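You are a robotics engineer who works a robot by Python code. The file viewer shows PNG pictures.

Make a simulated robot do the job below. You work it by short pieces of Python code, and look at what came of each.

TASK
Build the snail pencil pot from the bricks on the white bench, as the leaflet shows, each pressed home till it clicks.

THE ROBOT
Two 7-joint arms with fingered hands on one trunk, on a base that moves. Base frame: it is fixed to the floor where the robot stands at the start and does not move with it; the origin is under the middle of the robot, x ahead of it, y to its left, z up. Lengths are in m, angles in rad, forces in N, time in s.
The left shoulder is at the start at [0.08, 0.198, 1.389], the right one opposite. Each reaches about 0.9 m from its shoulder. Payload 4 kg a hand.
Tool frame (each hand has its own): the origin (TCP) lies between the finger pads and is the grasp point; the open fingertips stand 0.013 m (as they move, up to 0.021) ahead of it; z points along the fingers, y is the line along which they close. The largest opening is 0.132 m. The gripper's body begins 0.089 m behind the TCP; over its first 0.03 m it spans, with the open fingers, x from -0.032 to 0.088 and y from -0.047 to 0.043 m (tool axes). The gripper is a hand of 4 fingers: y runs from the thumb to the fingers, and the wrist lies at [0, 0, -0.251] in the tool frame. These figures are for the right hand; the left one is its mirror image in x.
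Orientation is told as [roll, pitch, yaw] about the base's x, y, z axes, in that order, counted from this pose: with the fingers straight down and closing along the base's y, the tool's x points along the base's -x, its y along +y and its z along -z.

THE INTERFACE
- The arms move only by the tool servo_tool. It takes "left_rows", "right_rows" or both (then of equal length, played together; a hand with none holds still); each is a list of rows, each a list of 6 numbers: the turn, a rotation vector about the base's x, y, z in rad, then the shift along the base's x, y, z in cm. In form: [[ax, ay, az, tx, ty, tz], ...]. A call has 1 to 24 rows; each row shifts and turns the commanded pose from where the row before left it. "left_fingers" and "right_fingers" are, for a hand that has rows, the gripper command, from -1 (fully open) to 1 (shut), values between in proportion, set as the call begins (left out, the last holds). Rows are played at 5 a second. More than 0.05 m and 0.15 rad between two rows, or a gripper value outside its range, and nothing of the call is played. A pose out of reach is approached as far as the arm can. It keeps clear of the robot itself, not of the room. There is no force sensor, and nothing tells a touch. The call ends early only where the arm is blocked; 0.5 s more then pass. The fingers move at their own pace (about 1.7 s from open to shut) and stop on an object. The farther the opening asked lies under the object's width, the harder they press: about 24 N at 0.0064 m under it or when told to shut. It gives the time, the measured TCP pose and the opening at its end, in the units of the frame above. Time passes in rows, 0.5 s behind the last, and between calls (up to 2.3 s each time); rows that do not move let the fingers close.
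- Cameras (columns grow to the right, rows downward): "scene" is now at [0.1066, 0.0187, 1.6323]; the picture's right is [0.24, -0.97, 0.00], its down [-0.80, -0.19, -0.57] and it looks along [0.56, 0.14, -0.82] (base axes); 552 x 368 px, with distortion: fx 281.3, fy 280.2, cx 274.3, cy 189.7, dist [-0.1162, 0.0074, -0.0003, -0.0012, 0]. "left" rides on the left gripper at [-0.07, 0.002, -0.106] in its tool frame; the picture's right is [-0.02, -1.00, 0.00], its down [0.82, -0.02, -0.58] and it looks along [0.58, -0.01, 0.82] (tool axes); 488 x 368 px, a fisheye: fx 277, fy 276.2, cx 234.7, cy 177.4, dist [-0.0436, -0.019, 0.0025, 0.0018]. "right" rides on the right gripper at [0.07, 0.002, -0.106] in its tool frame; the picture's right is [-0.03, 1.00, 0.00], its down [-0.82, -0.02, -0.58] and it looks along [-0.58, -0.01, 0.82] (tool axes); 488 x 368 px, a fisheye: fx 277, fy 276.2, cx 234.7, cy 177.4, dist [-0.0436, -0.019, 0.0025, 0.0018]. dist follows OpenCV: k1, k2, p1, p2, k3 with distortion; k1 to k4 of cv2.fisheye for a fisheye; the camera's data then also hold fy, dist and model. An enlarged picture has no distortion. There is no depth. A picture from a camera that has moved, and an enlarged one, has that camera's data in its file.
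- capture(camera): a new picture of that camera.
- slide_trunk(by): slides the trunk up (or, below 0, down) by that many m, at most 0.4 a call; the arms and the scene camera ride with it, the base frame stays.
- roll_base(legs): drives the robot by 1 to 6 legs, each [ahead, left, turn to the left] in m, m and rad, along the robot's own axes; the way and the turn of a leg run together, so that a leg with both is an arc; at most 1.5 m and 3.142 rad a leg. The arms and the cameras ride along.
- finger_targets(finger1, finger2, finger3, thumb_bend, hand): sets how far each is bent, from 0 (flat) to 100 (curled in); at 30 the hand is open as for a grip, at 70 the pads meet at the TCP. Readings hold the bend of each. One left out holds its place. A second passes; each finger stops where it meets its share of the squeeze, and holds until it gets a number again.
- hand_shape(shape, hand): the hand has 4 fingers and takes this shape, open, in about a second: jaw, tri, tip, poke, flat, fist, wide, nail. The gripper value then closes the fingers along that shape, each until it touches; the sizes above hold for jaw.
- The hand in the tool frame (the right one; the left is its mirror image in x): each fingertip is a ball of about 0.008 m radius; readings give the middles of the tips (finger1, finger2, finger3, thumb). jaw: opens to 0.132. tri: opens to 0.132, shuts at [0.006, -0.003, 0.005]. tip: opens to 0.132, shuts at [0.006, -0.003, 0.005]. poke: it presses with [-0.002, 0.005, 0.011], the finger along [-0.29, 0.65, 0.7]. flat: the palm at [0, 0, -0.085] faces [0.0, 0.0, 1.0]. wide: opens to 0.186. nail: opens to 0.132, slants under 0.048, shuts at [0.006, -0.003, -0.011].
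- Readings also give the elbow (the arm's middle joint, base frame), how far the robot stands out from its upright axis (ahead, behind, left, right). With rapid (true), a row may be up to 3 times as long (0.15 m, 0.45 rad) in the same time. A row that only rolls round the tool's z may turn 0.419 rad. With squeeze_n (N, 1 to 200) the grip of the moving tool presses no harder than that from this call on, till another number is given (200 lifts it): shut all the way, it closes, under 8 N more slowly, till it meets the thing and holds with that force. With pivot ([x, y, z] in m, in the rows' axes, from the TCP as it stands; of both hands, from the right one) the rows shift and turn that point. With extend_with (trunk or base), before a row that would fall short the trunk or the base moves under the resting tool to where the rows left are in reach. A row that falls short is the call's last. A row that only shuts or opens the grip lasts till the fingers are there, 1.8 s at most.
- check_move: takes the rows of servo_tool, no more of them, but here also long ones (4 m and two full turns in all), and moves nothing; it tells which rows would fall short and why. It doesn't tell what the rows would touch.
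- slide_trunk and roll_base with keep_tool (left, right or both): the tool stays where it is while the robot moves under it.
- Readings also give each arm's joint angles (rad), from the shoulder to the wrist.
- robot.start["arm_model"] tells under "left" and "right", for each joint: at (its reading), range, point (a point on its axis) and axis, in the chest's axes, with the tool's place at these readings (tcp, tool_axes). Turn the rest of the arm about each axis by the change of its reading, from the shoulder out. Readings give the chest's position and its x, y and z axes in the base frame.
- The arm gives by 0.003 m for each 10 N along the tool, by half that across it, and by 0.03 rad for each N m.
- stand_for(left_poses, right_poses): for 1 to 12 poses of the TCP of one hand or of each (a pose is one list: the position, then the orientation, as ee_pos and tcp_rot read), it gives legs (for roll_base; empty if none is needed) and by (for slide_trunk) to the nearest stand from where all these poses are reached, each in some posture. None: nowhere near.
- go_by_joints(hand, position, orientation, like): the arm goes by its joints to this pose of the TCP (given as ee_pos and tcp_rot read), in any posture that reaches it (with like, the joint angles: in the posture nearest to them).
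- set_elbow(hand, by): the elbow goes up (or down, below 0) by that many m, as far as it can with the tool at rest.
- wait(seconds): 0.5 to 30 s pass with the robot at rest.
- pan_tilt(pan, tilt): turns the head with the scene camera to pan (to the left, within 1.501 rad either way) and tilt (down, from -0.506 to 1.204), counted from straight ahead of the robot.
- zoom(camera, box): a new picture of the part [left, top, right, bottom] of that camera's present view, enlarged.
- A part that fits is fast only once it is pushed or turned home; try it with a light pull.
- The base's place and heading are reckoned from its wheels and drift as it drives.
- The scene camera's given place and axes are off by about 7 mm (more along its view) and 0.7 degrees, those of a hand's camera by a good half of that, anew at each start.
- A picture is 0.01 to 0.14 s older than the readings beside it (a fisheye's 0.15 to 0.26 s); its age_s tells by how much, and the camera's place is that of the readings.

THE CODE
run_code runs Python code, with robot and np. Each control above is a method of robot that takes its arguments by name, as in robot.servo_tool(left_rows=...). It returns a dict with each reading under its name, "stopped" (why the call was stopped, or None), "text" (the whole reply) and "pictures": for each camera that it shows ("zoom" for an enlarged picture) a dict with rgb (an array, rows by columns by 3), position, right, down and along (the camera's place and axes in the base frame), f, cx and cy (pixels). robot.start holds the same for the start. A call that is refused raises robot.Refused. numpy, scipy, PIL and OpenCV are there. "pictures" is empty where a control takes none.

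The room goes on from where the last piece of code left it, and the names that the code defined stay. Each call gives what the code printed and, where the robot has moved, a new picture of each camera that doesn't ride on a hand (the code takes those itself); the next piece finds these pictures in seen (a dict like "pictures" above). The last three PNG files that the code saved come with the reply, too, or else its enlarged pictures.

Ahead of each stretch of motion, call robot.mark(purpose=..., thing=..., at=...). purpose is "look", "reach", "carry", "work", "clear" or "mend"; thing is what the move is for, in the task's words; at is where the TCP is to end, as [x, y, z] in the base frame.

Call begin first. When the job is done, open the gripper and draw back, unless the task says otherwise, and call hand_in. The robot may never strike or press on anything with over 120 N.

Request:
begin()

```text
The code runs in /workdir/runs/start0.
time: 0.0
left_ee_pos: [0.4017, 0.2208, 0.9995]
left_tcp_rot: [0.001, 0.001, 0.0]
left_opening: 0.1321
left_shape: jaw
left_bend: [30.0, 30.0, 30.0, 30.0]
left_fingertips: [[-0.0182, 0.0738, 0.005], [0.0173, 0.0751, 0.0046], [0.0181, -0.0734, 0.005], [-0.0177, -0.074, 0.005]]
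left_joint angles: [0.072, -0.763, 1.525, 1.196, 1.031, -2.562, 2.531]
left_elbow: [0.1037, 0.1989, 1.1724]
right_ee_pos: [0.3844, -0.0598, 1.0409]
right_tcp_rot: [0.0, 0.002, 0.0]
right_opening: 0.1317
right_shape: jaw
right_bend: [30.0, 30.0, 30.0, 30.0]
right_fingertips: [[0.0183, 0.0731, 0.0049], [-0.0181, 0.0741, 0.005], [-0.0185, -0.074, 0.0047], [0.0182, -0.0746, 0.0049]]
right_joint angles: [-0.428, -0.686, 1.578, 1.169, 1.847, 2.861, 0.703]
right_elbow: [0.1243, -0.1812, 1.1808]
trunk travel left (down, up): [-0.798, 0.042]
robot x, y, heading: [0.0017, 0.0033, 0.001]
stands out: [0.497, 0.275, 0.305, 0.316]
chest position: [0.0017, 0.001, 1.3888]
chest axes: [[1.0, 0.0, -0.0012], [0.0, 1.0, -0.0003], [0.0012, 0.0003, 1.0]]
head pan, tilt: [0.241, 0.96]
at 0 s; pictures: scene
```

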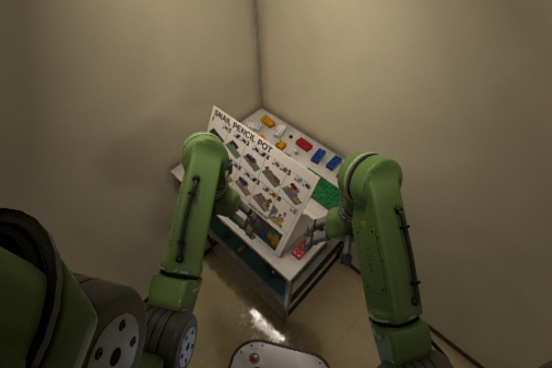

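```python
print(robot.start.keys())
print(robot.start['text'])
from PIL import Image
import cv2
def save(p,name):
    Image.fromarray(p['rgb'] if isinstance(p,dict) else p).save(name)
r=robot.zoom(camera='scene',box=[160,90,360,290])
print(r['text'])
p=r['pictures']['zoom']; print({k:(v if k!='rgb' else v.shape) for k,v in p.items()})
save(p,'z1.png')
r=robot.capture(camera='left'); save(r['pictures']['left'],'l.png')
r=robot.capture(camera='right'); save(r['pictures']['right'],'r.png')
print({k:(v if k!='rgb' else v.shape) for k,v in r['pictures']['right'].items()})
print(robot.start['arm_model'])
```

```text
dict_keys(['stopped', 'text', 'time', 'left_ee_pos', 'left_tcp_rot', 'left_opening', 'left_shape', 'left_bend', 'left_fingertips', 'left_joint angles', 'left_elbow', 'right_ee_pos', 'right_tcp_rot', 'right_opening', 'right_shape', 'right_bend', 'right_fingertips', 'right_joint angles', 'right_elbow', 'trunk travel left (down, up)', 'robot x, y, heading', 'stands out', 'chest position', 'chest axes', 'head pan, tilt', 'pictures', 'arm_model'])
time: 0.0
left_ee_pos: [0.4017, 0.2208, 0.9995]
left_tcp_rot: [0.001, 0.001, 0.0]
left_opening: 0.1321
left_shape: jaw
left_bend: [30.0, 30.0, 30.0, 30.0]
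left_fingertips: [[-0.0182, 0.0738, 0.005], [0.0173, 0.0751, 0.0046], [0.0181, -0.0734, 0.005], [-0.0177, -0.074, 0.005]]
left_joint angles: [0.072, -0.763, 1.525, 1.196, 1.031, -2.562, 2.531]
left_elbow: [0.1037, 0.1989, 1.1724]
right_ee_pos: [0.3844, -0.0598, 1.0409]
right_tcp_rot: [0.0, 0.002, 0.0]
right_opening: 0.1317
right_shape: jaw
right_bend: [30.0, 30.0, 30.0, 30.0]
right_fingertips: [[0.0183, 0.0731, 0.0049], [-0.0181, 0.0741, 0.005], [-0.0185, -0.074, 0.0047], [0.0182, -0.0746, 0.0049]]
right_joint angles: [-0.428, -0.686, 1.578, 1.169, 1.847, 2.861, 0.703]
right_elbow: [0.1243, -0.1812, 1.1808]
trunk travel left (down, up): [-0.798, 0.042]
robot x, y, heading: [0.0017, 0.0033, 0.001]
stands out: [0.497, 0.275, 0.305, 0.316]
chest position: [0.0017, 0.001, 1.3888]
chest axes: [[1.0, 0.0, -0.0012], [0.0, 1.0, -0.0003], [0.0012, 0.0003, 1.0]]
head pan, tilt: [0.241, 0.96]
1.79 times; it has an f, cx and cy of its own
{'position': array([0.1066, 0.0187, 1.6323]), 'right': array([ 0.2378, -0.9713,  0.    ]), 'down': array([-0.7962, -0.1949, -0.5727]), 'along': array([ 0.5563,  0.1362, -0.8197]), 'f': 503.5, 'cx': 302.8, 'cy': 185.3, 'age_s': 0.029, 'rgb': (372, 552, 3)}
{'position': array([ 0.3152, -0.0565,  1.1484]), 'right': array([2.600e-02, 9.997e-01, 9.000e-04]), 'down': array([ 0.8162, -0.0218,  0.5773]), 'along': array([ 0.5772, -0.0142, -0.8166]), 'f': 277.0, 'cx': 234.7, 'cy': 177.4, 'fy': 276.2, 'dist': array([-0.0436, -0.019 ,  0.0025,  0.0018]), 'model': 'fisheye', 'age_s': 0.18, 'rgb': (368, 488, 3)}
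{'left': {'at': [0.07243, -0.76323, 1.52559, 1.19607, 1.03201, -2.56162, 2.53038], 'range': [[-1.8675, 1.8675], [-1.15192, 2.16421], [-0.45379, 1.65806], [0.03491, 2.56563], [-2.86234, 2.86234], [-2.86234, 2.86234], [-3.00197, 3.00197]], 'point': [[0.0782, 0.1971, 0.1003], [0.0784, 0.1971, 0.0003], [-0.0373, 0.1888, -0.1212], [0.1045, 0.1991, -0.2176], [0.2082, 0.2066, -0.2139], [0.3997, 0.2205, -0.1353], [0.3999, 0.2205, -0.2053]], 'axis': [[-0.0012, -0.0003, 1.0], [0.0723, -0.9974, -0.0002], [0.0723, -0.9974, -0.0002], [0.0723, -0.9974, -0.0002], [-0.9229, -0.0668, -0.3791], [-0.7105, -0.497, 0.4981], [-0.0021, -0.0011, 1.0]], 'slides': [False, False, False, False, False, False, False], 'tcp': [0.4003, 0.2207, -0.3866], 'tool_axes': [[-1.0, 0.0006, -0.0021], [0.0006, 1.0, 0.0011], [0.0021, 0.0011, -1.0]]}, 'right': {'at': [-0.42795, -0.68609, 1.57795, 1.16867, 1.84708, 2.86007, 0.70424], 'range': [[-1.8675, 1.8675], [-1.15192, 2.16421], [-0.45379, 1.65806], [0.03491, 2.56563], [-2.86234, 2.86234], [-2.86234, 2.86234], [-3.00197, 3.00197]], 'point': [[0.0782, -0.198, 0.1002], [0.0784, -0.1979, 0.0002], [-0.0183, -0.242, -0.1299], [0.1213, -0.1784, -0.2071], [0.2151, -0.1356, -0.1929], [0.3816, -0.0596, -0.095], [0.3817, -0.0596, -0.165]], 'axis': [[0.0012, 0.0003, -1.0], [0.415, -0.9098, 0.0002], [0.415, -0.9098, 0.0002], [0.415, -0.9098, 0.0002], [0.8023, 0.3661, 0.4715], [0.6607, 0.5609, -0.4989], [0.0015, 0.0005, -1.0]], 'slides': [False, False, False, False, False, False, False], 'tcp': [0.3819, -0.0595, -0.3464], 'tool_axes': [[-1.0, 0.0001, -0.0015], [0.0001, 1.0, 0.0005], [0.0015, 0.0005, -1.0]]}}
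at 0 s; pictures: z1.png, l.png, r.png
```

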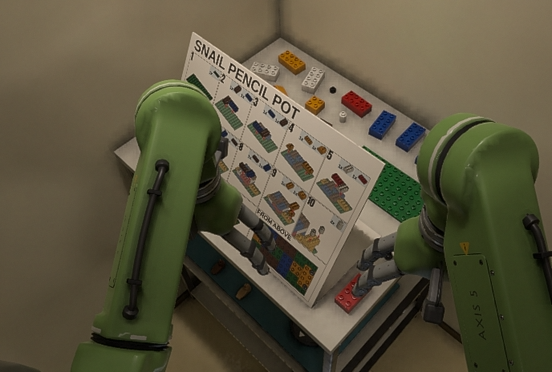

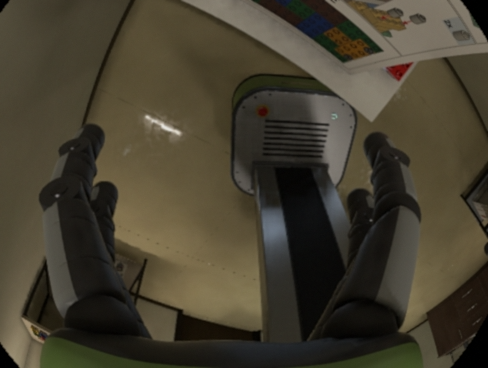

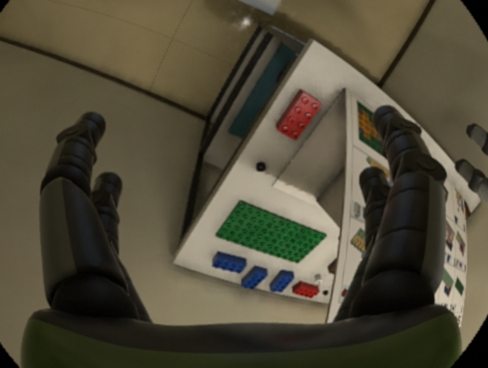

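```python
def zm(box,name,cam='scene',scale=1):
    r=robot.zoom(camera=cam,box=box); p=r['pictures']['zoom']
    im=Image.fromarray(p['rgb'])
    if scale!=1: im=im.resize((int(im.width*scale),int(im.height*scale)),Image.LANCZOS)
    im.save(name); print(r['text'], p['rgb'].shape); return p
a=zm([205,100,297,161],'z1.png',scale=2)
b=zm([235,150,327,211],'z2.png',scale=2)
c=zm([235,195,327,256],'z3.png',scale=2)
```

```text
5.90 times; it has an f, cx and cy of its own (372, 552, 3)
5.97 times; it has an f, cx and cy of its own (372, 552, 3)
5.93 times; it has an f, cx and cy of its own (372, 552, 3)
at 0 s; pictures: z1.png, z2.png, z3.png
```

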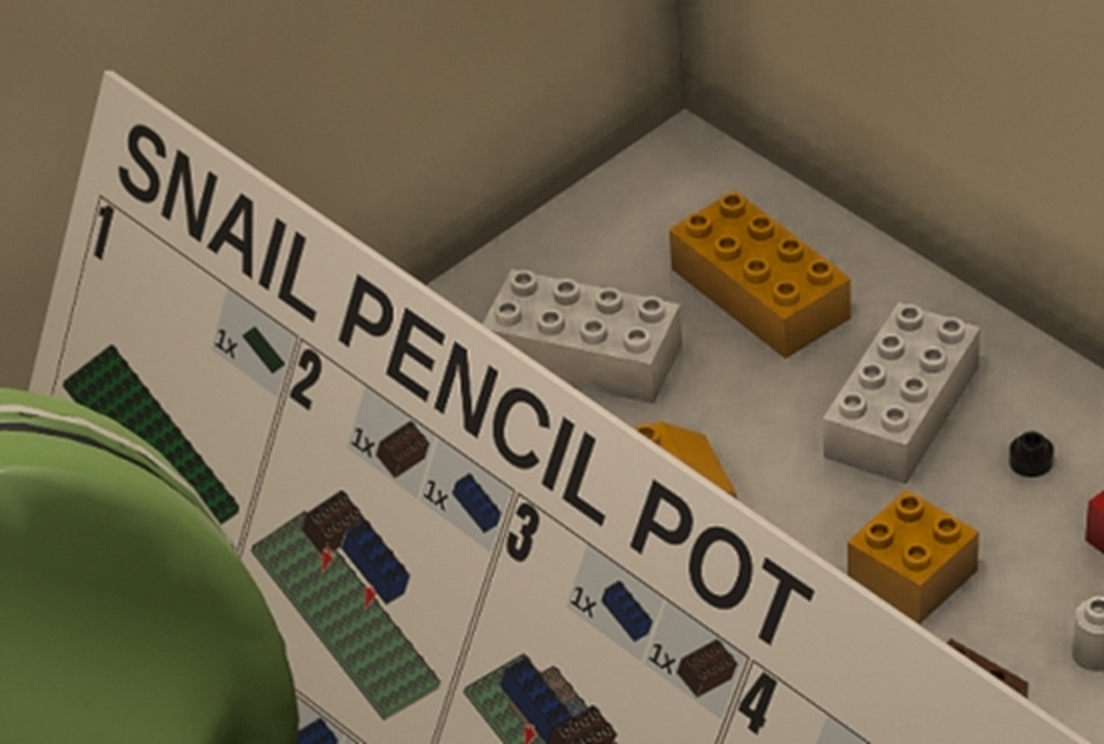

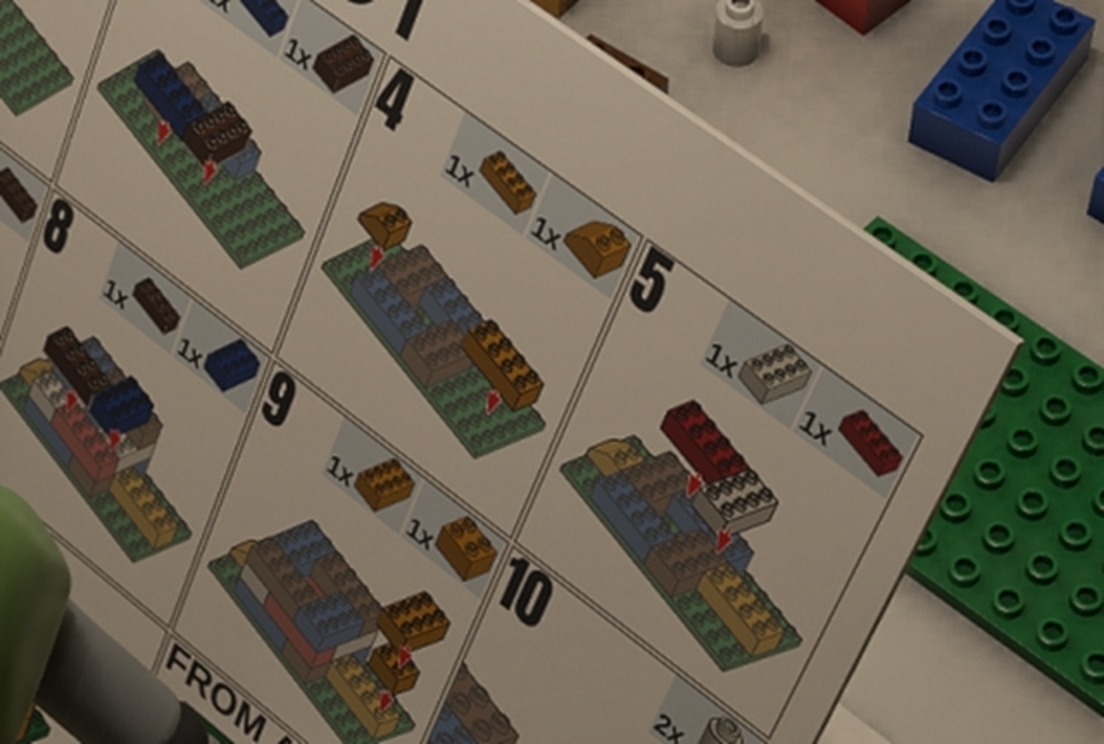

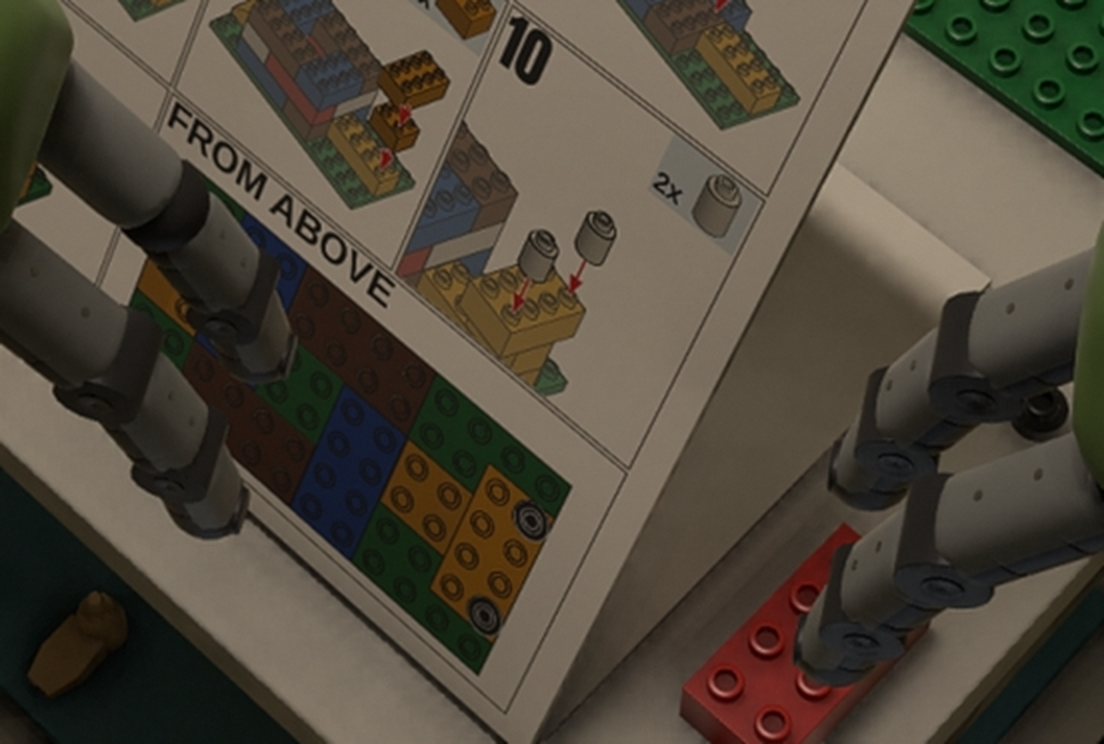

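```python
import json
def ray(p,u,v):
    uv=np.array([[[u,v]]],float)
    K=np.array([[p['f'],0,p['cx']],[0,p.get('fy',p['f']),p['cy']],[0,0,1]])
    if p.get('model')=='fisheye': x,y=cv2.fisheye.undistortPoints(uv,K,np.array(p['dist'],float))[0,0]
    elif 'dist' in p: x,y=cv2.undistortPointsIter(uv,K,np.array(p['dist'],float),None,None,(3,100,1e-10))[0,0]
    else: x,y=(u-p['cx'])/p['f'],(v-p['cy'])/p['f']
    d=x*np.array(p['right'])+y*np.array(p['down'])+np.array(p['along'])
    return np.array(p['position']),d/np.linalg.norm(d)
def hit(p,u,v,z):
    o,d=ray(p,u,v); return o+d*(z-o[2])/d[2]
def proj(p,X):
    X=np.atleast_2d(X)-np.array(p['position'])
    c=np.stack([X@np.array(p['right']),X@np.array(p['down']),X@np.array(p['along'])],1)
    K=np.array([[p['f'],0,p['cx']],[0,p.get('fy',p['f']),p['cy']],[0,0,1]])
    if p.get('model')=='fisheye': 
        r=np.hypot(c[:,0],c[:,1]); th=np.arctan2(r,c[:,2]); k=p['dist']
        td=th*(1+k[0]*th**2+k[1]*th**4+k[2]*th**6+k[3]*th**8)
        return np.stack([K[0,0]*td*c[:,0]/r+K[0,2],K[1,1]*td*c[:,1]/r+K[1,2]],1)
    if 'dist' in p: return cv2.projectPoints(c,np.zeros(3),np.zeros(3),K,np.array(p['dist'],float))[0][:,0]
    return np.stack([p['f']*c[:,0]/c[:,2]+p['cx'],p['f']*c[:,1]/c[:,2]+p['cy']],1)
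def tri(*rs):
    A=np.zeros((3,3));b=np.zeros(3)
    for o,d in rs:
        M=np.eye(3)-np.outer(d,d);A+=M;b+=M@o
    X=np.linalg.solve(A,b)
    return X,[float(np.linalg.norm(np.cross(X-o,d))) for o,d in rs]
np.set_printoptions(precision=4,suppress=True,linewidth=160)
S0=robot.capture(camera='scene')['pictures']['scene']
R0=robot.capture(camera='right')['pictures']['right']
L0=robot.capture(camera='left')['pictures']['left']
print({k:v for k,v in S0.items() if k!='rgb'})
a=zm([265,200,375,320],'z1.png',scale=2)
b=zm([160,20,400,320],'z2.png',cam='right',scale=2)
c=zm([150,90,370,320],'z3.png',scale=2)
```

```text
{'position': array([0.1066, 0.0187, 1.6323]), 'right': array([ 0.2378, -0.9713,  0.    ]), 'down': array([-0.7962, -0.1949, -0.5727]), 'along': array([ 0.5563,  0.1362, -0.8197]), 'f': 281.3, 'cx': 274.3, 'cy': 189.7, 'fy': 280.2, 'dist': array([-0.1162,  0.0074, -0.0003, -0.0012,  0.    ]), 'model': 'radial', 'age_s': 0.029}
2.94 times; it has an f, cx and cy of its own (372, 552, 3)
1.17 times; it has an f, cx and cy of its own (488, 488, 3)
1.54 times; it has an f, cx and cy of its own (372, 552, 3)
at 0 s; pictures: z1.png, z2.png, z3.png
```

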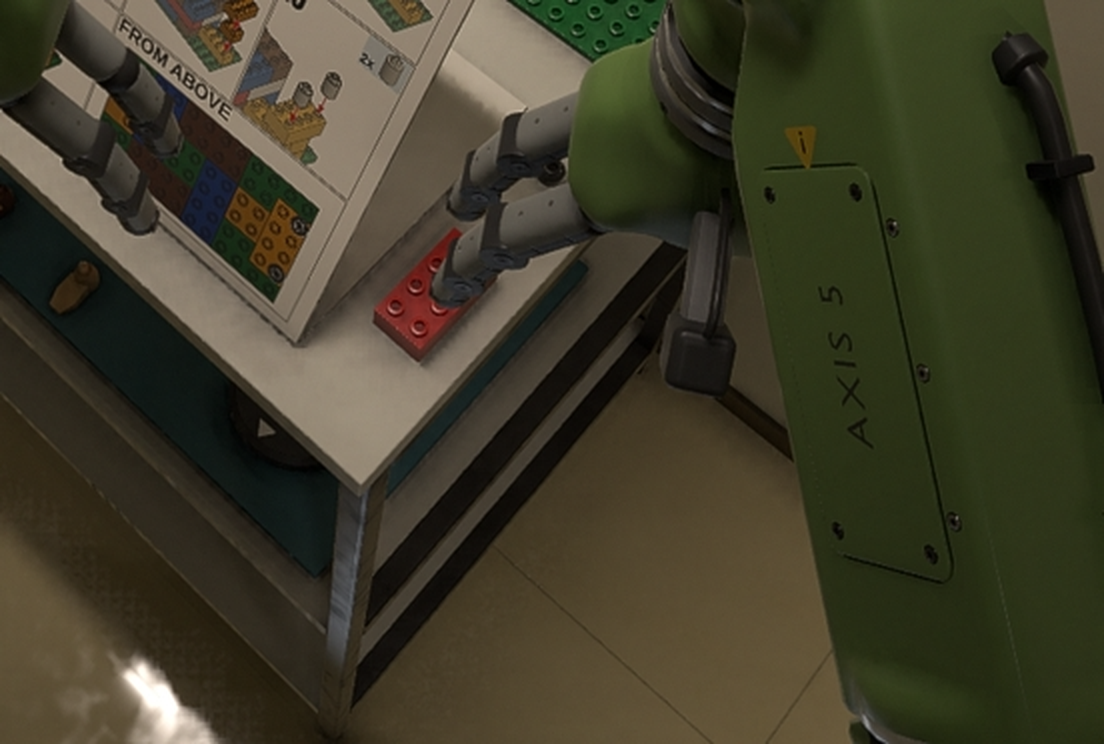

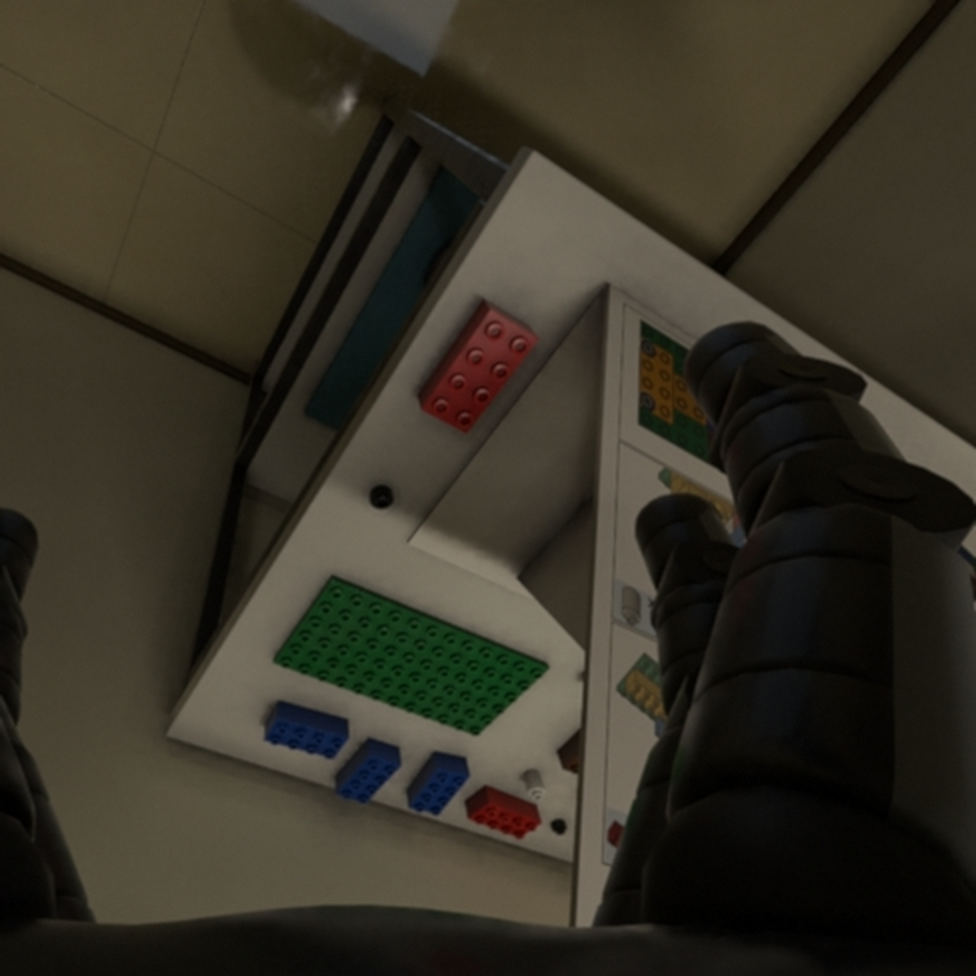

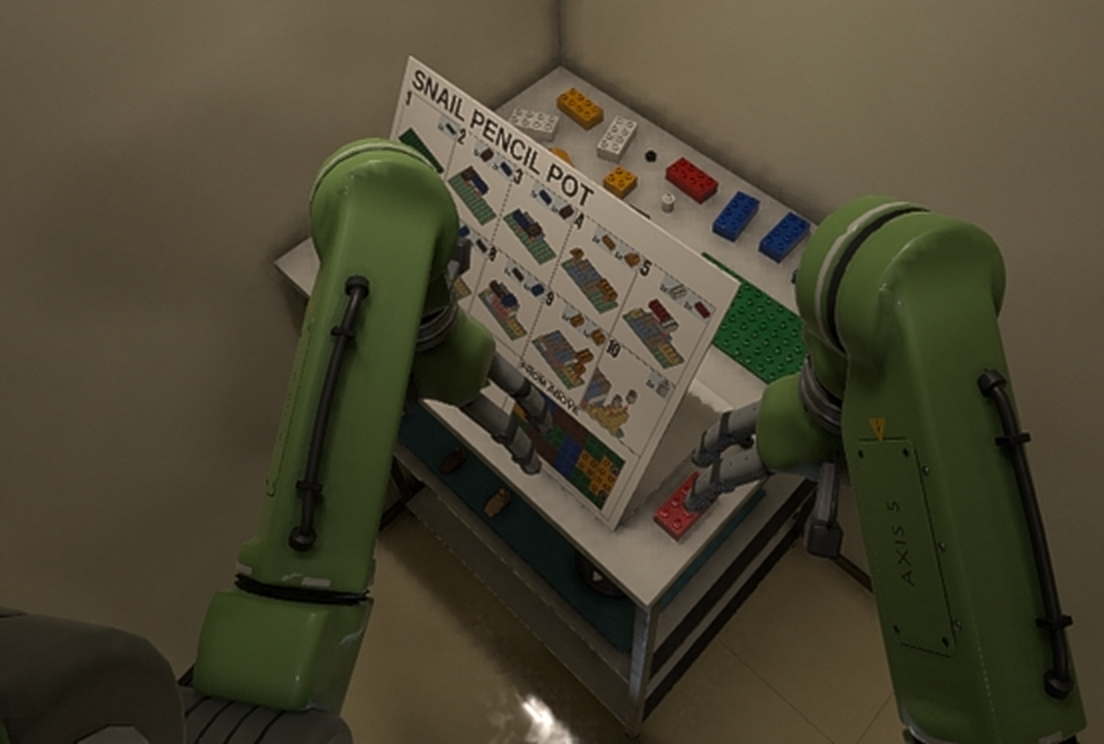

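```python
print('corner',tri(ray(a,358/2,487/2),ray(b,531/2,149/2)))
print('leaf',tri(ray(a,298/2,344/2),ray(b,610/2,285/2)))
print('black',tri(ray(a,553/2,170/2),ray(b,381/2,495/2)))
print('red stud',tri(ray(a,419/2,327/2),ray(b,494/2,329/2)))
print('blue',tri(ray(c,735/2,212/2),ray(b,440/2,790/2)))
print('red',tri(ray(c,691/2,172/2),ray(b,505/2,820/2)))
print('white cyl',tri(ray(c,667/2,199/2),ray(b,536/2,792/2)))
for z in (0.80,0.82,0.85):
    print(z,[hit(c,u/2,v/2,z) for u,v in [(645,610),(275,262),(561,65),(615,530)]],hit(b,168/2,735/2,z))
```

```text
corner (array([0.3483, 0.0338, 0.8313]), [0.0007078647779915559, 0.0007078647779915872])
leaf (array([0.4053, 0.077 , 0.8409]), [0.0025822645454668908, 0.002582264545467047])
black (array([ 0.5349, -0.0285,  0.824 ]), [0.008296905047928325, 0.008296905047928349])
red stud (array([0.4175, 0.02  , 0.8645]), [0.0036433039006911272, 0.003643303900691121])
blue (array([0.8668, 0.0344, 0.8063]), [0.007523112790473418, 0.007523112790473432])
red (array([0.9231, 0.1017, 0.8048]), [0.00832446336609582, 0.008324463366095986])
white cyl (array([0.8605, 0.1204, 0.814 ]), [0.006579799054919834, 0.0065797990549199955])
0.8 [array([0.3556, 0.0349, 0.8   ]), array([0.6614, 0.5651, 0.8   ]), array([1.1044, 0.321 , 0.8   ]), array([0.426 , 0.0806, 0.8   ])] [ 0.7822 -0.1975  0.8   ]
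0.82 [array([0.3496, 0.0345, 0.82  ]), array([0.6481, 0.5519, 0.82  ]), array([1.0804, 0.3138, 0.82  ]), array([0.4183, 0.0791, 0.82  ])] [ 0.7554 -0.1894  0.82  ]
0.85 [array([0.3406, 0.0339, 0.85  ]), array([0.6281, 0.5322, 0.85  ]), array([1.0444, 0.3029, 0.85  ]), array([0.4068, 0.0769, 0.85  ])] [ 0.7151 -0.1773  0.85  ]
at 0 s; pictures: none, as the robot has not moved
```

```python
from scipy.spatial.transform import Rotation as Rot
RD=np.diag([-1.,1,-1])
def Rm(rpy): return Rot.from_euler('xyz',rpy).as_matrix()@RD
def rpy_of(R): return Rot.from_matrix(R@RD).as_euler('xyz')
U=np.array([0.48,0.877,0]);V=np.array([-0.877,0.48,0])
def planehit(p,u,v,n,d0):
    o,d=ray(p,u,v); return o+d*(d0-n@o)/(n@d)
B0=hit(c,615/2,530/2,0.832); print(B0,B0@U,B0@V)
T=planehit(c,738/2,281/2,U,B0@U); print(T,T@U,T@V)
T2=planehit(c,411/2,56/2,np.array([0,0,1.]),T[2]); print(T2,T2@U,T2@V)
rows=[[0,0,0.05,-1.8,2.0,0]]*10
print(robot.check_move(left_rows=rows)['text'])
```

```text
[0.4137 0.0782 0.832 ] 0.2671810072258457 -0.32528461252578544
[0.5357 0.0115 1.0921] 0.2671810072258457 -0.46427432269635815
[0.7327 0.3593 1.0921] 0.6667958009961651 -0.4700666137589347
left hand would fall short: row 1, 2, 3, 4, 5, 6, 7, 8, 9, 10 (row 1: the arm would meet the robot's body; short by 0.009 m and 0.017 rad; another posture of the arm reaches the last pose; with extend_with the robot looks for a place from which the rows are in reach)
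left fingertips at the last pose, as now bent (base frame): [[0.202, 0.495, 0.996], [0.17, 0.477, 0.996], [0.241, 0.347, 0.996], [0.273, 0.365, 0.996]]
at 0 s; pictures: scene
```

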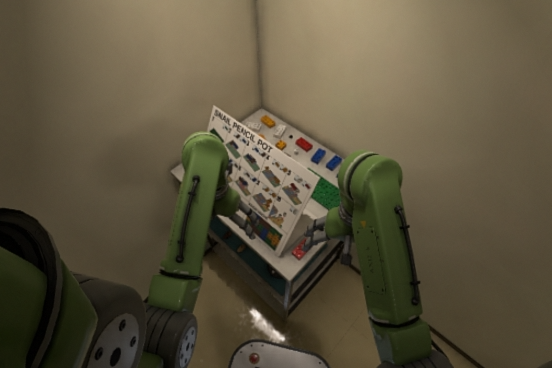

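```python
def arc_rows(p0,ctr,ang,n,dr=0,dz=0):
    rows=[];prev=np.array(p0,float); pa=0
    rel=prev[:2]-ctr; r0=np.linalg.norm(rel); a0=np.arctan2(rel[1],rel[0])
    for i in range(1,n+1):
        s=i/n; s=s*s*(3-2*s)*0.6+0.4*s
        q=np.array([*(ctr+(r0+dr*s)*np.array([np.cos(a0+ang*s),np.sin(a0+ang*s)])),p0[2]+dz*s])
        rows.append([0,0,ang*s-pa,*((q-prev)*100)]); prev=q; pa=ang*s
    return rows,prev
rows,e=arc_rows(robot.start['left_ee_pos'],np.array([0.08,0.198]),0.95,9,dr=0.01)
print(np.array(rows),e)
print(robot.check_move(left_rows=rows)['text'])
```

```text
[[ 0.      0.      0.0618 -0.1376  1.9901  0.    ]
 [ 0.      0.      0.0946 -0.4496  3.0294  0.    ]
 [ 0.      0.      0.1181 -0.9627  3.7114  0.    ]
 [ 0.      0.      0.1321 -1.5941  4.0023  0.    ]
 [ 0.      0.      0.1368 -2.2015  3.9019  0.    ]
 [ 0.      0.      0.1321 -2.6239  3.4638  0.    ]
 [ 0.      0.      0.1181 -2.7239  2.7894  0.    ]
 [ 0.      0.      0.0946 -2.4164  1.9978  0.    ]
 [ 0.      0.      0.0618 -1.6793  1.1802  0.    ]] [0.2538 0.4815 0.9995]
every row is in reach
left fingertips at the last pose, as now bent (base frame): [[0.204, 0.539, 0.996], [0.183, 0.51, 0.996], [0.303, 0.424, 0.996], [0.324, 0.453, 0.996]]
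at 0 s; pictures: scene
```

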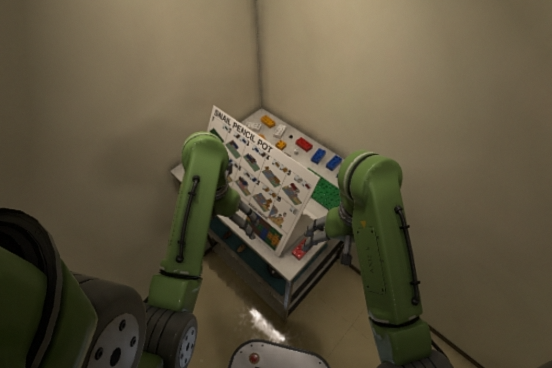

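```python
robot.mark(purpose='look',thing='leaflet',at=[0.254,0.482,1.0])
r=robot.servo_tool(left_rows=rows)
print(r['text'])
last=r
a=zm([195,100,330,265],'z1.png',scale=2)
```

```text
time: 1.1
left_ee_pos: [0.4034, 0.2255, 1.001]
left_tcp_rot: [0.0, 0.003, 0.014]
left_opening: 0.1321
left_shape: jaw
left_bend: [30.0, 30.0, 30.0, 30.0]
left_fingertips: [[-0.0182, 0.0738, 0.005], [0.0173, 0.0751, 0.0046], [0.0181, -0.0734, 0.005], [-0.0177, -0.074, 0.005]]
left_joint angles: [0.087, -0.768, 1.545, 1.176, 1.028, -2.555, 2.525]
left_elbow: [0.109, 0.1993, 1.174]
right_ee_pos: [0.3847, -0.0599, 1.0412]
right_tcp_rot: [0.0, 0.002, 0.0]
right_opening: 0.1317
right_shape: jaw
right_bend: [30.0, 30.0, 30.0, 30.0]
right_fingertips: [[0.0183, 0.0731, 0.0049], [-0.0181, 0.0741, 0.005], [-0.0185, -0.074, 0.0047], [0.0182, -0.0746, 0.0049]]
right_joint angles: [-0.428, -0.686, 1.581, 1.162, 1.845, 2.862, 0.702]
right_elbow: [0.1236, -0.1774, 1.1823]
left joints allow a turn about the tool's z of: [5.76, -0.524]
trunk travel left (down, up): [-0.798, 0.042]
robot x, y, heading: [0.0017, 0.0033, 0.001]
stands out: [0.498, 0.275, 0.309, 0.316]
chest position: [0.0018, 0.0008, 1.3888]
chest axes: [[1.0, 0.0, -0.0012], [0.0, 1.0, -0.0001], [0.0012, 0.0001, 1.0]]
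head pan, tilt: [0.241, 0.96]
stopped in row 2 (left hand): the arm was blocked (arm near the robot's body); the commanded pose is now the measured one
2.20 times; it has an f, cx and cy of its own (372, 552, 3)
at 1 s; pictures: scene, z1.png
```

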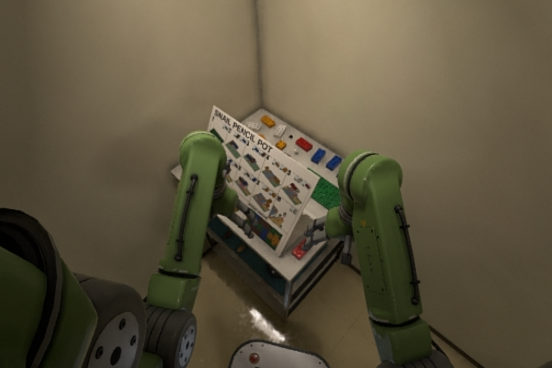

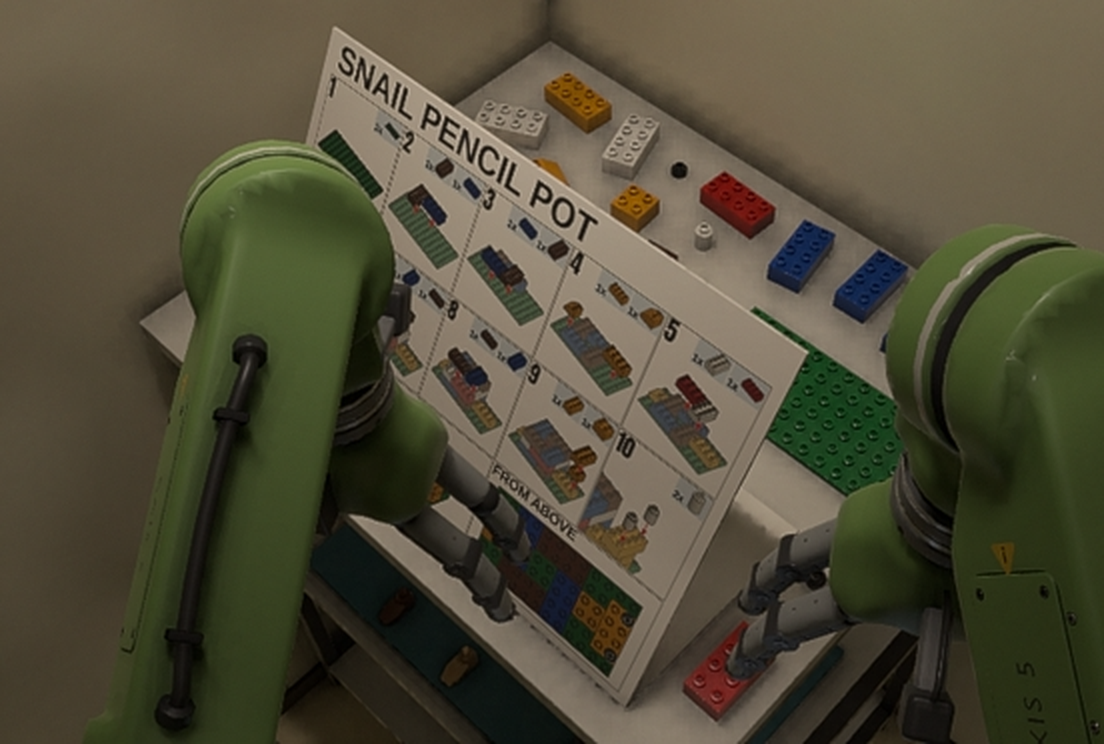

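```python
AM=robot.start['arm_model']
def fk(hand,q,pts=False):
    m=AM[hand]; R=np.eye(3); t=np.zeros(3); P=[]
    for i in range(7):
        p=np.array(m['point'][i]); ax=np.array(m['axis'][i]); ax=ax/np.linalg.norm(ax)
        P.append(R@p+t)
        Ri=Rot.from_rotvec(ax*(q[i]-m['at'][i])).as_matrix()
        t=R@(p-Ri@p)+t; R=R@Ri
    pos=R@np.array(m['tcp'])+t; Rt=R@np.array(m['tool_axes']).T
    return (pos,Rt,np.array(P)) if pts else (pos,Rt)
from scipy.optimize import least_squares
def ik(hand,pos,R,q0,q2=None,w=0.003):
    rg=np.array(AM[hand]['range']); q0=np.clip(q0,rg[:,0]+1e-3,rg[:,1]-1e-3)
    def f(q):
        p,Rt=fk(hand,q)
        e=[*(p-pos)*3,*Rot.from_matrix(Rt@R.T).as_rotvec(),*(w*(q-q0))]
        if q2 is not None: e.append(0.05*(q[1]-q2))
        return np.array(e)
    s=least_squares(f,q0,bounds=(rg[:,0],rg[:,1]))
    p,Rt=fk(hand,s.x)
    return s.x,np.linalg.norm(p-pos),np.linalg.norm(Rot.from_matrix(Rt@R.T).as_rotvec())
ch=np.array(last['chest position'])
ql=np.array(last['left_joint angles'])
print(fk('left',ql)[0]+ch,last['left_ee_pos'])
for tgt,yaw in [([0.30,0.50,1.0],0.8),([0.27,0.48,0.95],0.8)]:
  for q2 in (-0.6,-0.4,-0.2,0,0.2):
    q,e1,e2=ik('left',np.array(tgt)-ch,Rm([0,0,yaw]),ql+[0.9,0,0,0,0,0,0],q2)
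    print(tgt,q,round(e1,4),round(e2,4),fk('left',q,True)[2][2:4].ravel())
```

```text
[0.4024 0.2259 1.0032] [0.4034, 0.2255, 1.001]
[0.3, 0.5, 1.0] [ 0.942  -0.5924  1.6552  0.7938  0.8817 -2.3612  2.3112] 0.0 0.0 [ 0.0233  0.1214 -0.1391  0.12    0.2542 -0.1892]
[0.3, 0.5, 1.0] [ 0.9421 -0.4063  1.2513  1.1772  1.1745 -2.7301  2.6038] 0.0 0.0 [ 0.0395  0.1435 -0.1541  0.1275  0.2645 -0.2384]
[0.3, 0.5, 1.0] [ 0.9421 -0.3505  1.1443  1.2661  1.2959 -2.8623  2.7252] 0.0002 0.0001 [ 0.0446  0.1506 -0.1575  0.13    0.2679 -0.2494]
[0.3, 0.5, 1.0] [ 0.9421 -0.3484  1.1416  1.2669  1.2959 -2.8623  2.7252] 0.0006 0.0002 [ 0.0448  0.1508 -0.1576  0.1302  0.2681 -0.2496]
[0.3, 0.5, 1.0] [ 0.9421 -0.3463  1.1389  1.2676  1.2959 -2.8623  2.7252] 0.0009 0.0003 [ 0.045   0.1511 -0.1577  0.1303  0.2683 -0.2498]
[0.27, 0.48, 0.95] [ 0.9789 -0.6007  1.2766  1.2055  0.9144 -2.4074  2.307 ] 0.0 0.0 [ 0.0255  0.1184 -0.1383  0.1     0.229  -0.2467]
[0.27, 0.48, 0.95] [ 0.979  -0.4078  0.9227  1.4862  1.1224 -2.6704  2.5148] 0.0 0.0 [ 0.0413  0.1419 -0.154   0.1051  0.2366 -0.2823]
[0.27, 0.48, 0.95] [ 0.979  -0.2878  0.7069  1.641   1.2959 -2.8623  2.6882] 0.0002 0.0002 [ 0.0519  0.1577 -0.1608  0.1086  0.2417 -0.2995]
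[0.27, 0.48, 0.95] [ 0.979  -0.284   0.7     1.6447  1.2959 -2.8623  2.6882] 0.0006 0.0008 [ 0.0523  0.1582 -0.161   0.1087  0.2419 -0.3   ]
[0.27, 0.48, 0.95] [ 0.979  -0.2803  0.693   1.6485  1.2959 -2.8623  2.6882] 0.001 0.0013 [ 0.0526  0.1587 -0.1612  0.1088  0.242  -0.3005]
at 1 s; pictures: none, as the robot has not moved
```

```python
q,e1,e2=ik('left',np.array([0.29,0.50,0.95])-ch,Rm([0,0,0.8]),ql+[0.9,0,0,0,0,0,0],-0.3)
print(q,e1,e2)
robot.mark(purpose='look',thing='leaflet',at=[0.29,0.50,0.95])
try:
    r=robot.go_by_joints(hand='left',position=[0.29,0.50,0.95],orientation=[0,0,0.8],like=list(map(float,q)))
    print(r['text']); last=r
    a=zm([185,100,330,265],'z1.png',scale=2)
except robot.Refused as e: print('refused',e)
```

```text
[ 0.9642 -0.3077  0.909   1.3847  1.0891 -2.6313  2.4964] 6.6848465670631946e-06 1.2778918978929807e-05
refused it found no way there; nothing moved
at 1 s; pictures: scene
```

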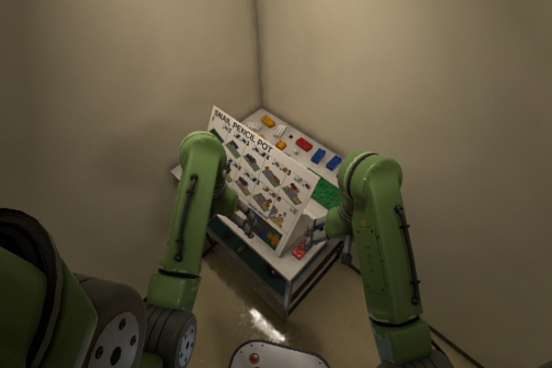

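```python
r=robot.set_elbow(hand='left',by=-0.05)
def show(r,hand='right'):
    print('t',r['time'],'pos',r[hand+'_ee_pos'],'rot',r[hand+'_tcp_rot'],'open',r[hand+'_opening'],'q',r[hand+'_joint angles'],'elbow',r[hand+'_elbow'],'chest',r['chest position'],'stopped',r['stopped'])
show(r,'left'); last=r
rows,e=arc_rows(r['left_ee_pos'],np.array([0.08,0.198]),0.9,9,dr=0.05,dz=-0.04)
print(e,robot.check_move(left_rows=rows)['text'])
```

```text
t 1.8 pos [0.4036, 0.2256, 1.0011] rot [0.0, 0.001, 0.014] open 0.1321 q [0.087, -0.756, 1.531, 1.196, 1.058, -2.594, 2.555] elbow [0.1078, 0.1994, 1.17] chest [0.0017, -0.0002, 1.3851] stopped None
[0.2872 0.5103 0.9611] every row is in reach
left fingertips at the last pose, as now bent (base frame): [[0.237, 0.57, 0.957], [0.215, 0.542, 0.957], [0.332, 0.451, 0.957], [0.354, 0.48, 0.957]]
at 2 s; pictures: scene
```

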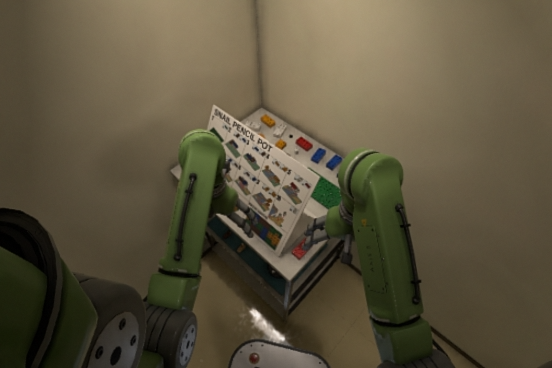

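```python
p0=np.array(last['left_ee_pos']); ctr=np.array([0.08,0.198]); rel=p0[:2]-ctr; r0=np.linalg.norm(rel); a0=np.arctan2(rel[1],rel[0])
drs=[.012,.03,.048,.062,.072,.08,.085,.088,.09,.09,.09]
dzs=[-.008,-.018,-.028,-.036,-.04,-.04,-.04,-.04,-.04,-.04,-.04]
das=[0,.015,.06,.14,.25,.37,.49,.61,.72,.81,.86]
rows=[];prev=p0;pa=0
for dr,dz,da in zip(drs,dzs,das):
    q=np.array([*(ctr+(r0+dr)*np.array([np.cos(a0+da),np.sin(a0+da)])),p0[2]+dz])
    rows.append([0,0,da-pa,*((q-prev)*100)]);prev=q;pa=da
    print(q,q@U,q@V,np.linalg.norm(rows[-1][3:]))
print(robot.check_move(left_rows=rows)['text'])
robot.mark(purpose='look',thing='leaflet',at=list(map(float,prev)))
r=robot.servo_tool(left_rows=rows); show(r,'left'); last=r
a=zm([185,100,330,265],'z1.png',scale=2)
```

```text
[0.4156 0.2266 0.9931] 0.39821271311948564 -0.25566563334863057 1.4422205101855987
[0.433  0.2334 0.9831] 0.41257385806286484 -0.2676853912856786 2.123398998134014
[0.4489 0.2519 0.9731] 0.43636336144460935 -0.27273952012036584 2.630139559022976
[0.457  0.2843 0.9651] 0.46872090313222864 -0.26432985383915014 3.4384003422261036
[0.4547 0.3285 0.9611] 0.5063355935421572 -0.24110832227482173 4.439623046762667
[0.4436 0.3759 0.9611] 0.5425942792446444 -0.20857955820383933 4.872300177854788
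[0.4239 0.4209 0.9611] 0.5725641231079068 -0.16970428413715688 4.90980027504449
[0.397  0.4624 0.9611] 0.5960565644767085 -0.1262448956497626 4.941420159922062
[0.3675 0.497  0.9611] 0.6122556445153827 -0.0836990408107344 4.55361020929407
[0.3394 0.5216 0.9611] 0.6203948158942345 -0.047289330219177424 3.7317141317513403
[0.3229 0.5342 0.9611] 0.6234914493775187 -0.02679020275787475 2.073658357547519
every row is in reach
left fingertips at the last pose, as now bent (base frame): [[0.276, 0.596, 0.957], [0.252, 0.568, 0.957], [0.366, 0.473, 0.957], [0.389, 0.501, 0.957]]
t 5.2 pos [0.3209, 0.5353, 0.9612] rot [-0.001, -0.002, 0.873] open 0.1321 q [0.953, -0.314, 1.316, 0.857, 0.885, -2.36, 2.372] elbow [0.1443, 0.2826, 1.1594] chest [0.0016, 0.0009, 1.3825] stopped None
2.20 times; it has an f, cx and cy of its own (372, 552, 3)
at 5 s; pictures: scene, z1.png
```

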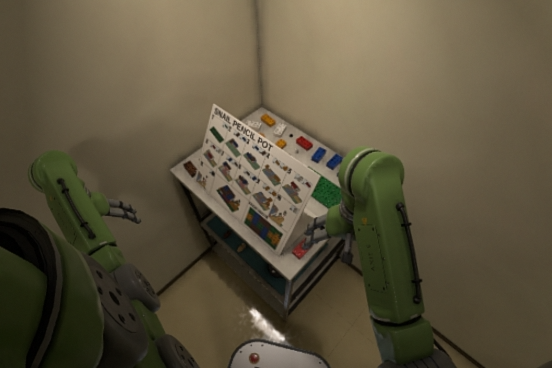

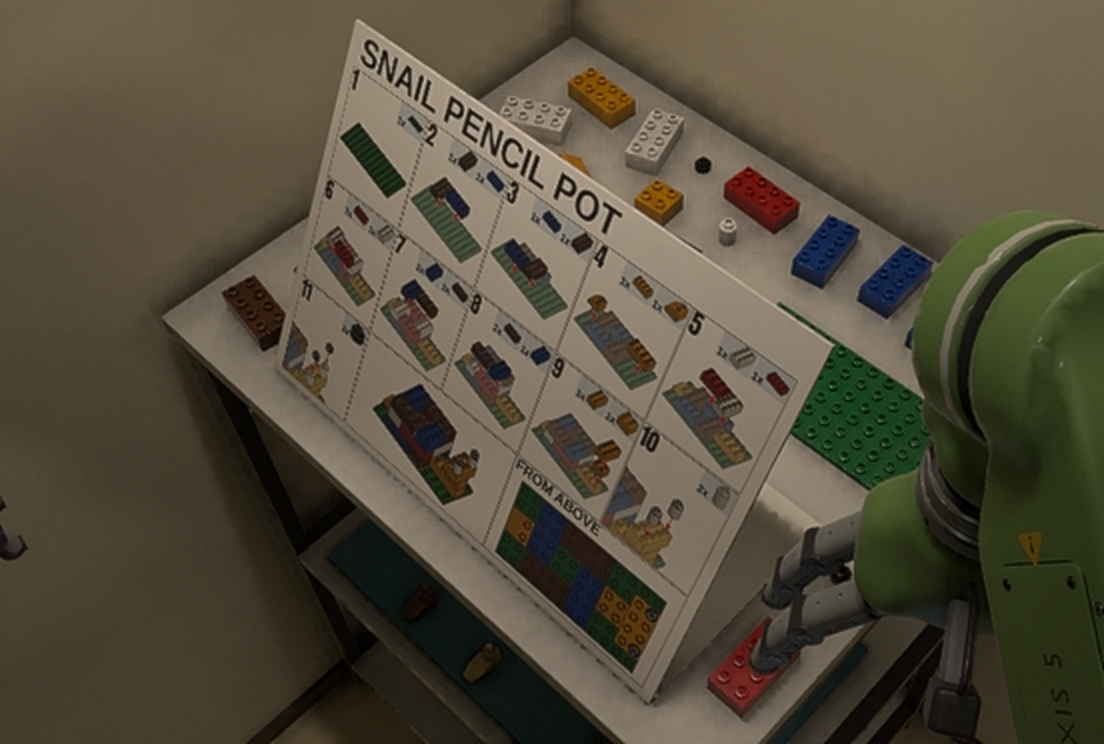

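```python
S1=robot.capture(camera='scene')['pictures']['scene']
cs=[(358,20),(833,347),(651,698),(275,369)]
dirs=[ray(a,u/2,v/2)[1] for u,v in cs]; o=np.array(a['position'])
# parallelogram: TL+BR=TR+BL
Mx=np.stack([dirs[0],-dirs[1],-dirs[3]],1); sBR=(0.834-o[2])/dirs[2][2]
s=np.linalg.solve(Mx,-sBR*dirs[2]); TL,TR,BL=o+s[0]*dirs[0],o+s[1]*dirs[1],o+s[2]*dirs[3]; BR=o+sBR*dirs[2]
print(TL,TR,BR,BL,np.linalg.norm(TR-TL),np.linalg.norm(BL-TL))
zs=[]
for (x0,y0) in [(175,95),(225,110),(175,140),(230,150),(200,180),(235,200)]:
    zs.append(robot.zoom(camera='scene',box=[x0,y0,x0+92,y0+61])['pictures']['zoom'])
def ortho(pics,O,ex,ey,W,H):
    gx,gy=np.meshgrid(np.arange(W),np.arange(H))
    X=O+gx.reshape(-1,1)*ex+gy.reshape(-1,1)*ey
    out=np.zeros((H,W,3),np.float32); best=np.zeros((H,W))
    for p in pics:
        uv=proj(p,X).reshape(H,W,2).astype(np.float32)
        h,w=p['rgb'].shape[:2]
        d=np.minimum(np.minimum(uv[...,0],w-1-uv[...,0]),np.minimum(uv[...,1],h-1-uv[...,1]))
        im=cv2.remap(p['rgb'],uv[...,0],uv[...,1],cv2.INTER_CUBIC)
        m=d>best; out[m]=im[m]; best[m]=d[m]
    return out.clip(0,255).astype(np.uint8)
W=2400;H=int(W*np.linalg.norm(BL-TL)/np.linalg.norm(TR-TL))
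LEAF=ortho(zs,TL,(TR-TL)/W,(BL-TL)/H,W,H)
LEAFb=(np.clip(LEAF/255.*1.6,0,1)**0.85*255).astype(np.uint8)
Image.fromarray(LEAFb).resize((1500,int(1500*H/W)),Image.LANCZOS).save('leaf.png')
print(W,H)
```

```text
[0.7261 0.3564 1.0967] [0.5374 0.009  1.0857] [0.4149 0.0791 0.834 ] [0.6036 0.4265 0.845 ] 0.39544942732242944 0.2885603894391499
2400 1751
at 5 s; pictures: leaf.png
```

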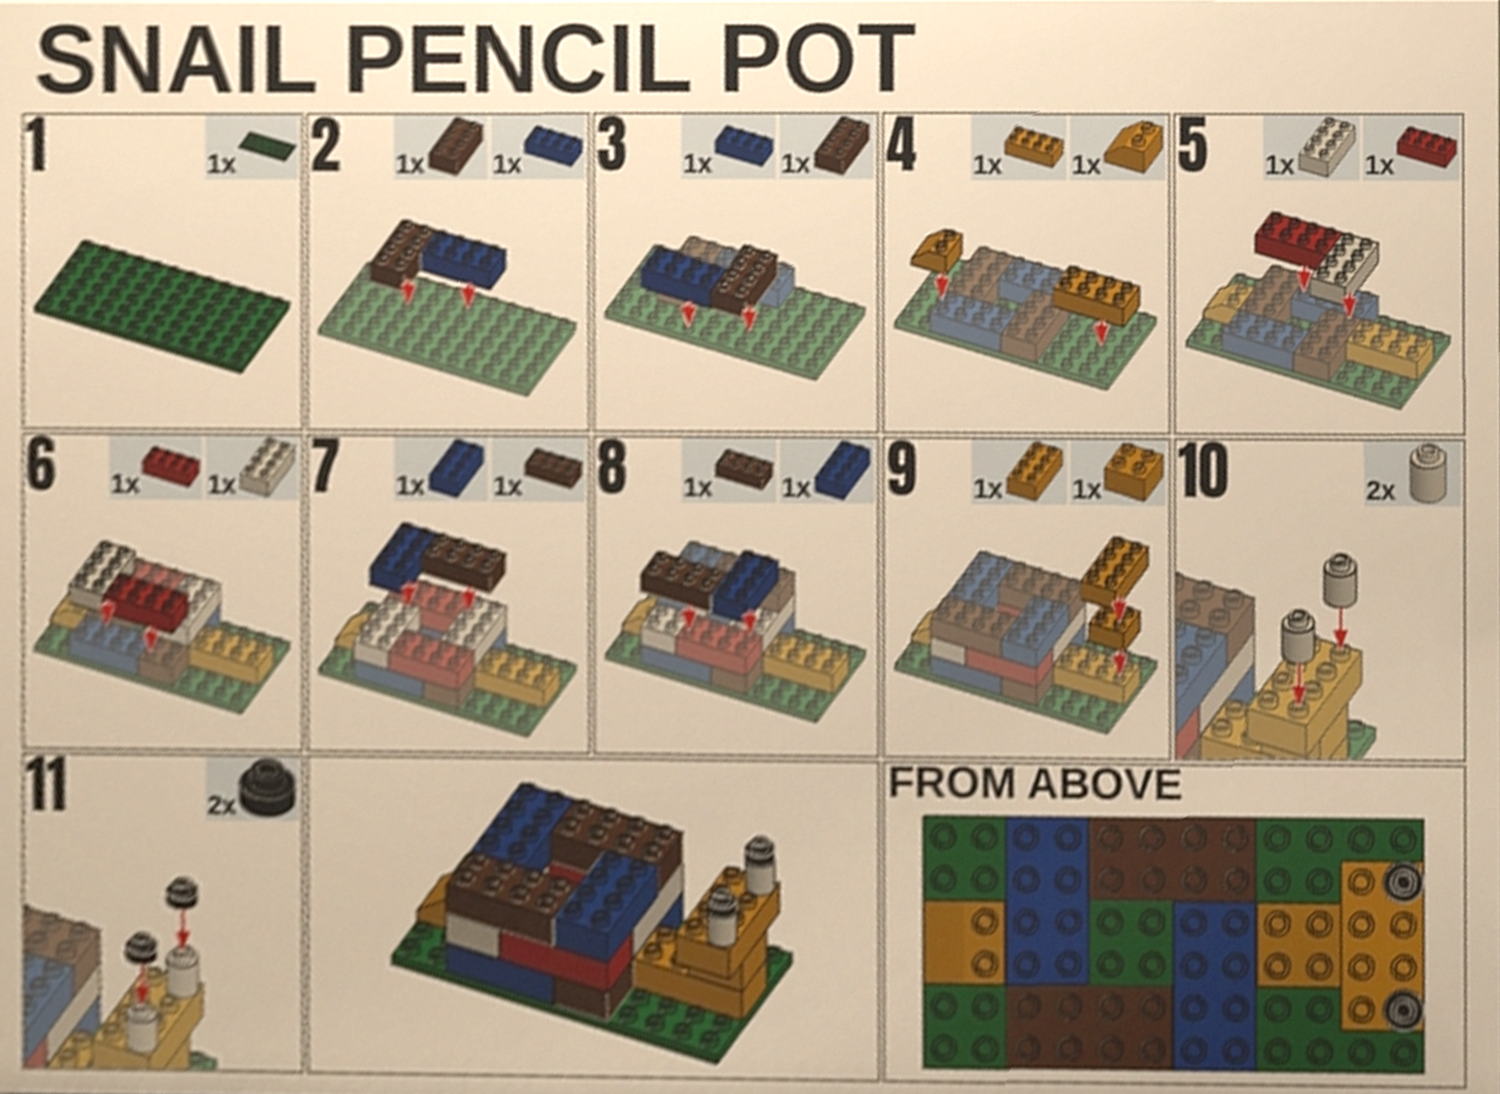

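```python
Image.fromarray(LEAFb[170:700,480:2360]).save('p1.png')
Image.fromarray(LEAFb[690:1220,30:1900]).save('p2.png')
Image.fromarray(LEAFb[1200:1740,480:2360]).save('p3.png')
```

```text
at 5 s; pictures: p1.png, p2.png, p3.png
```

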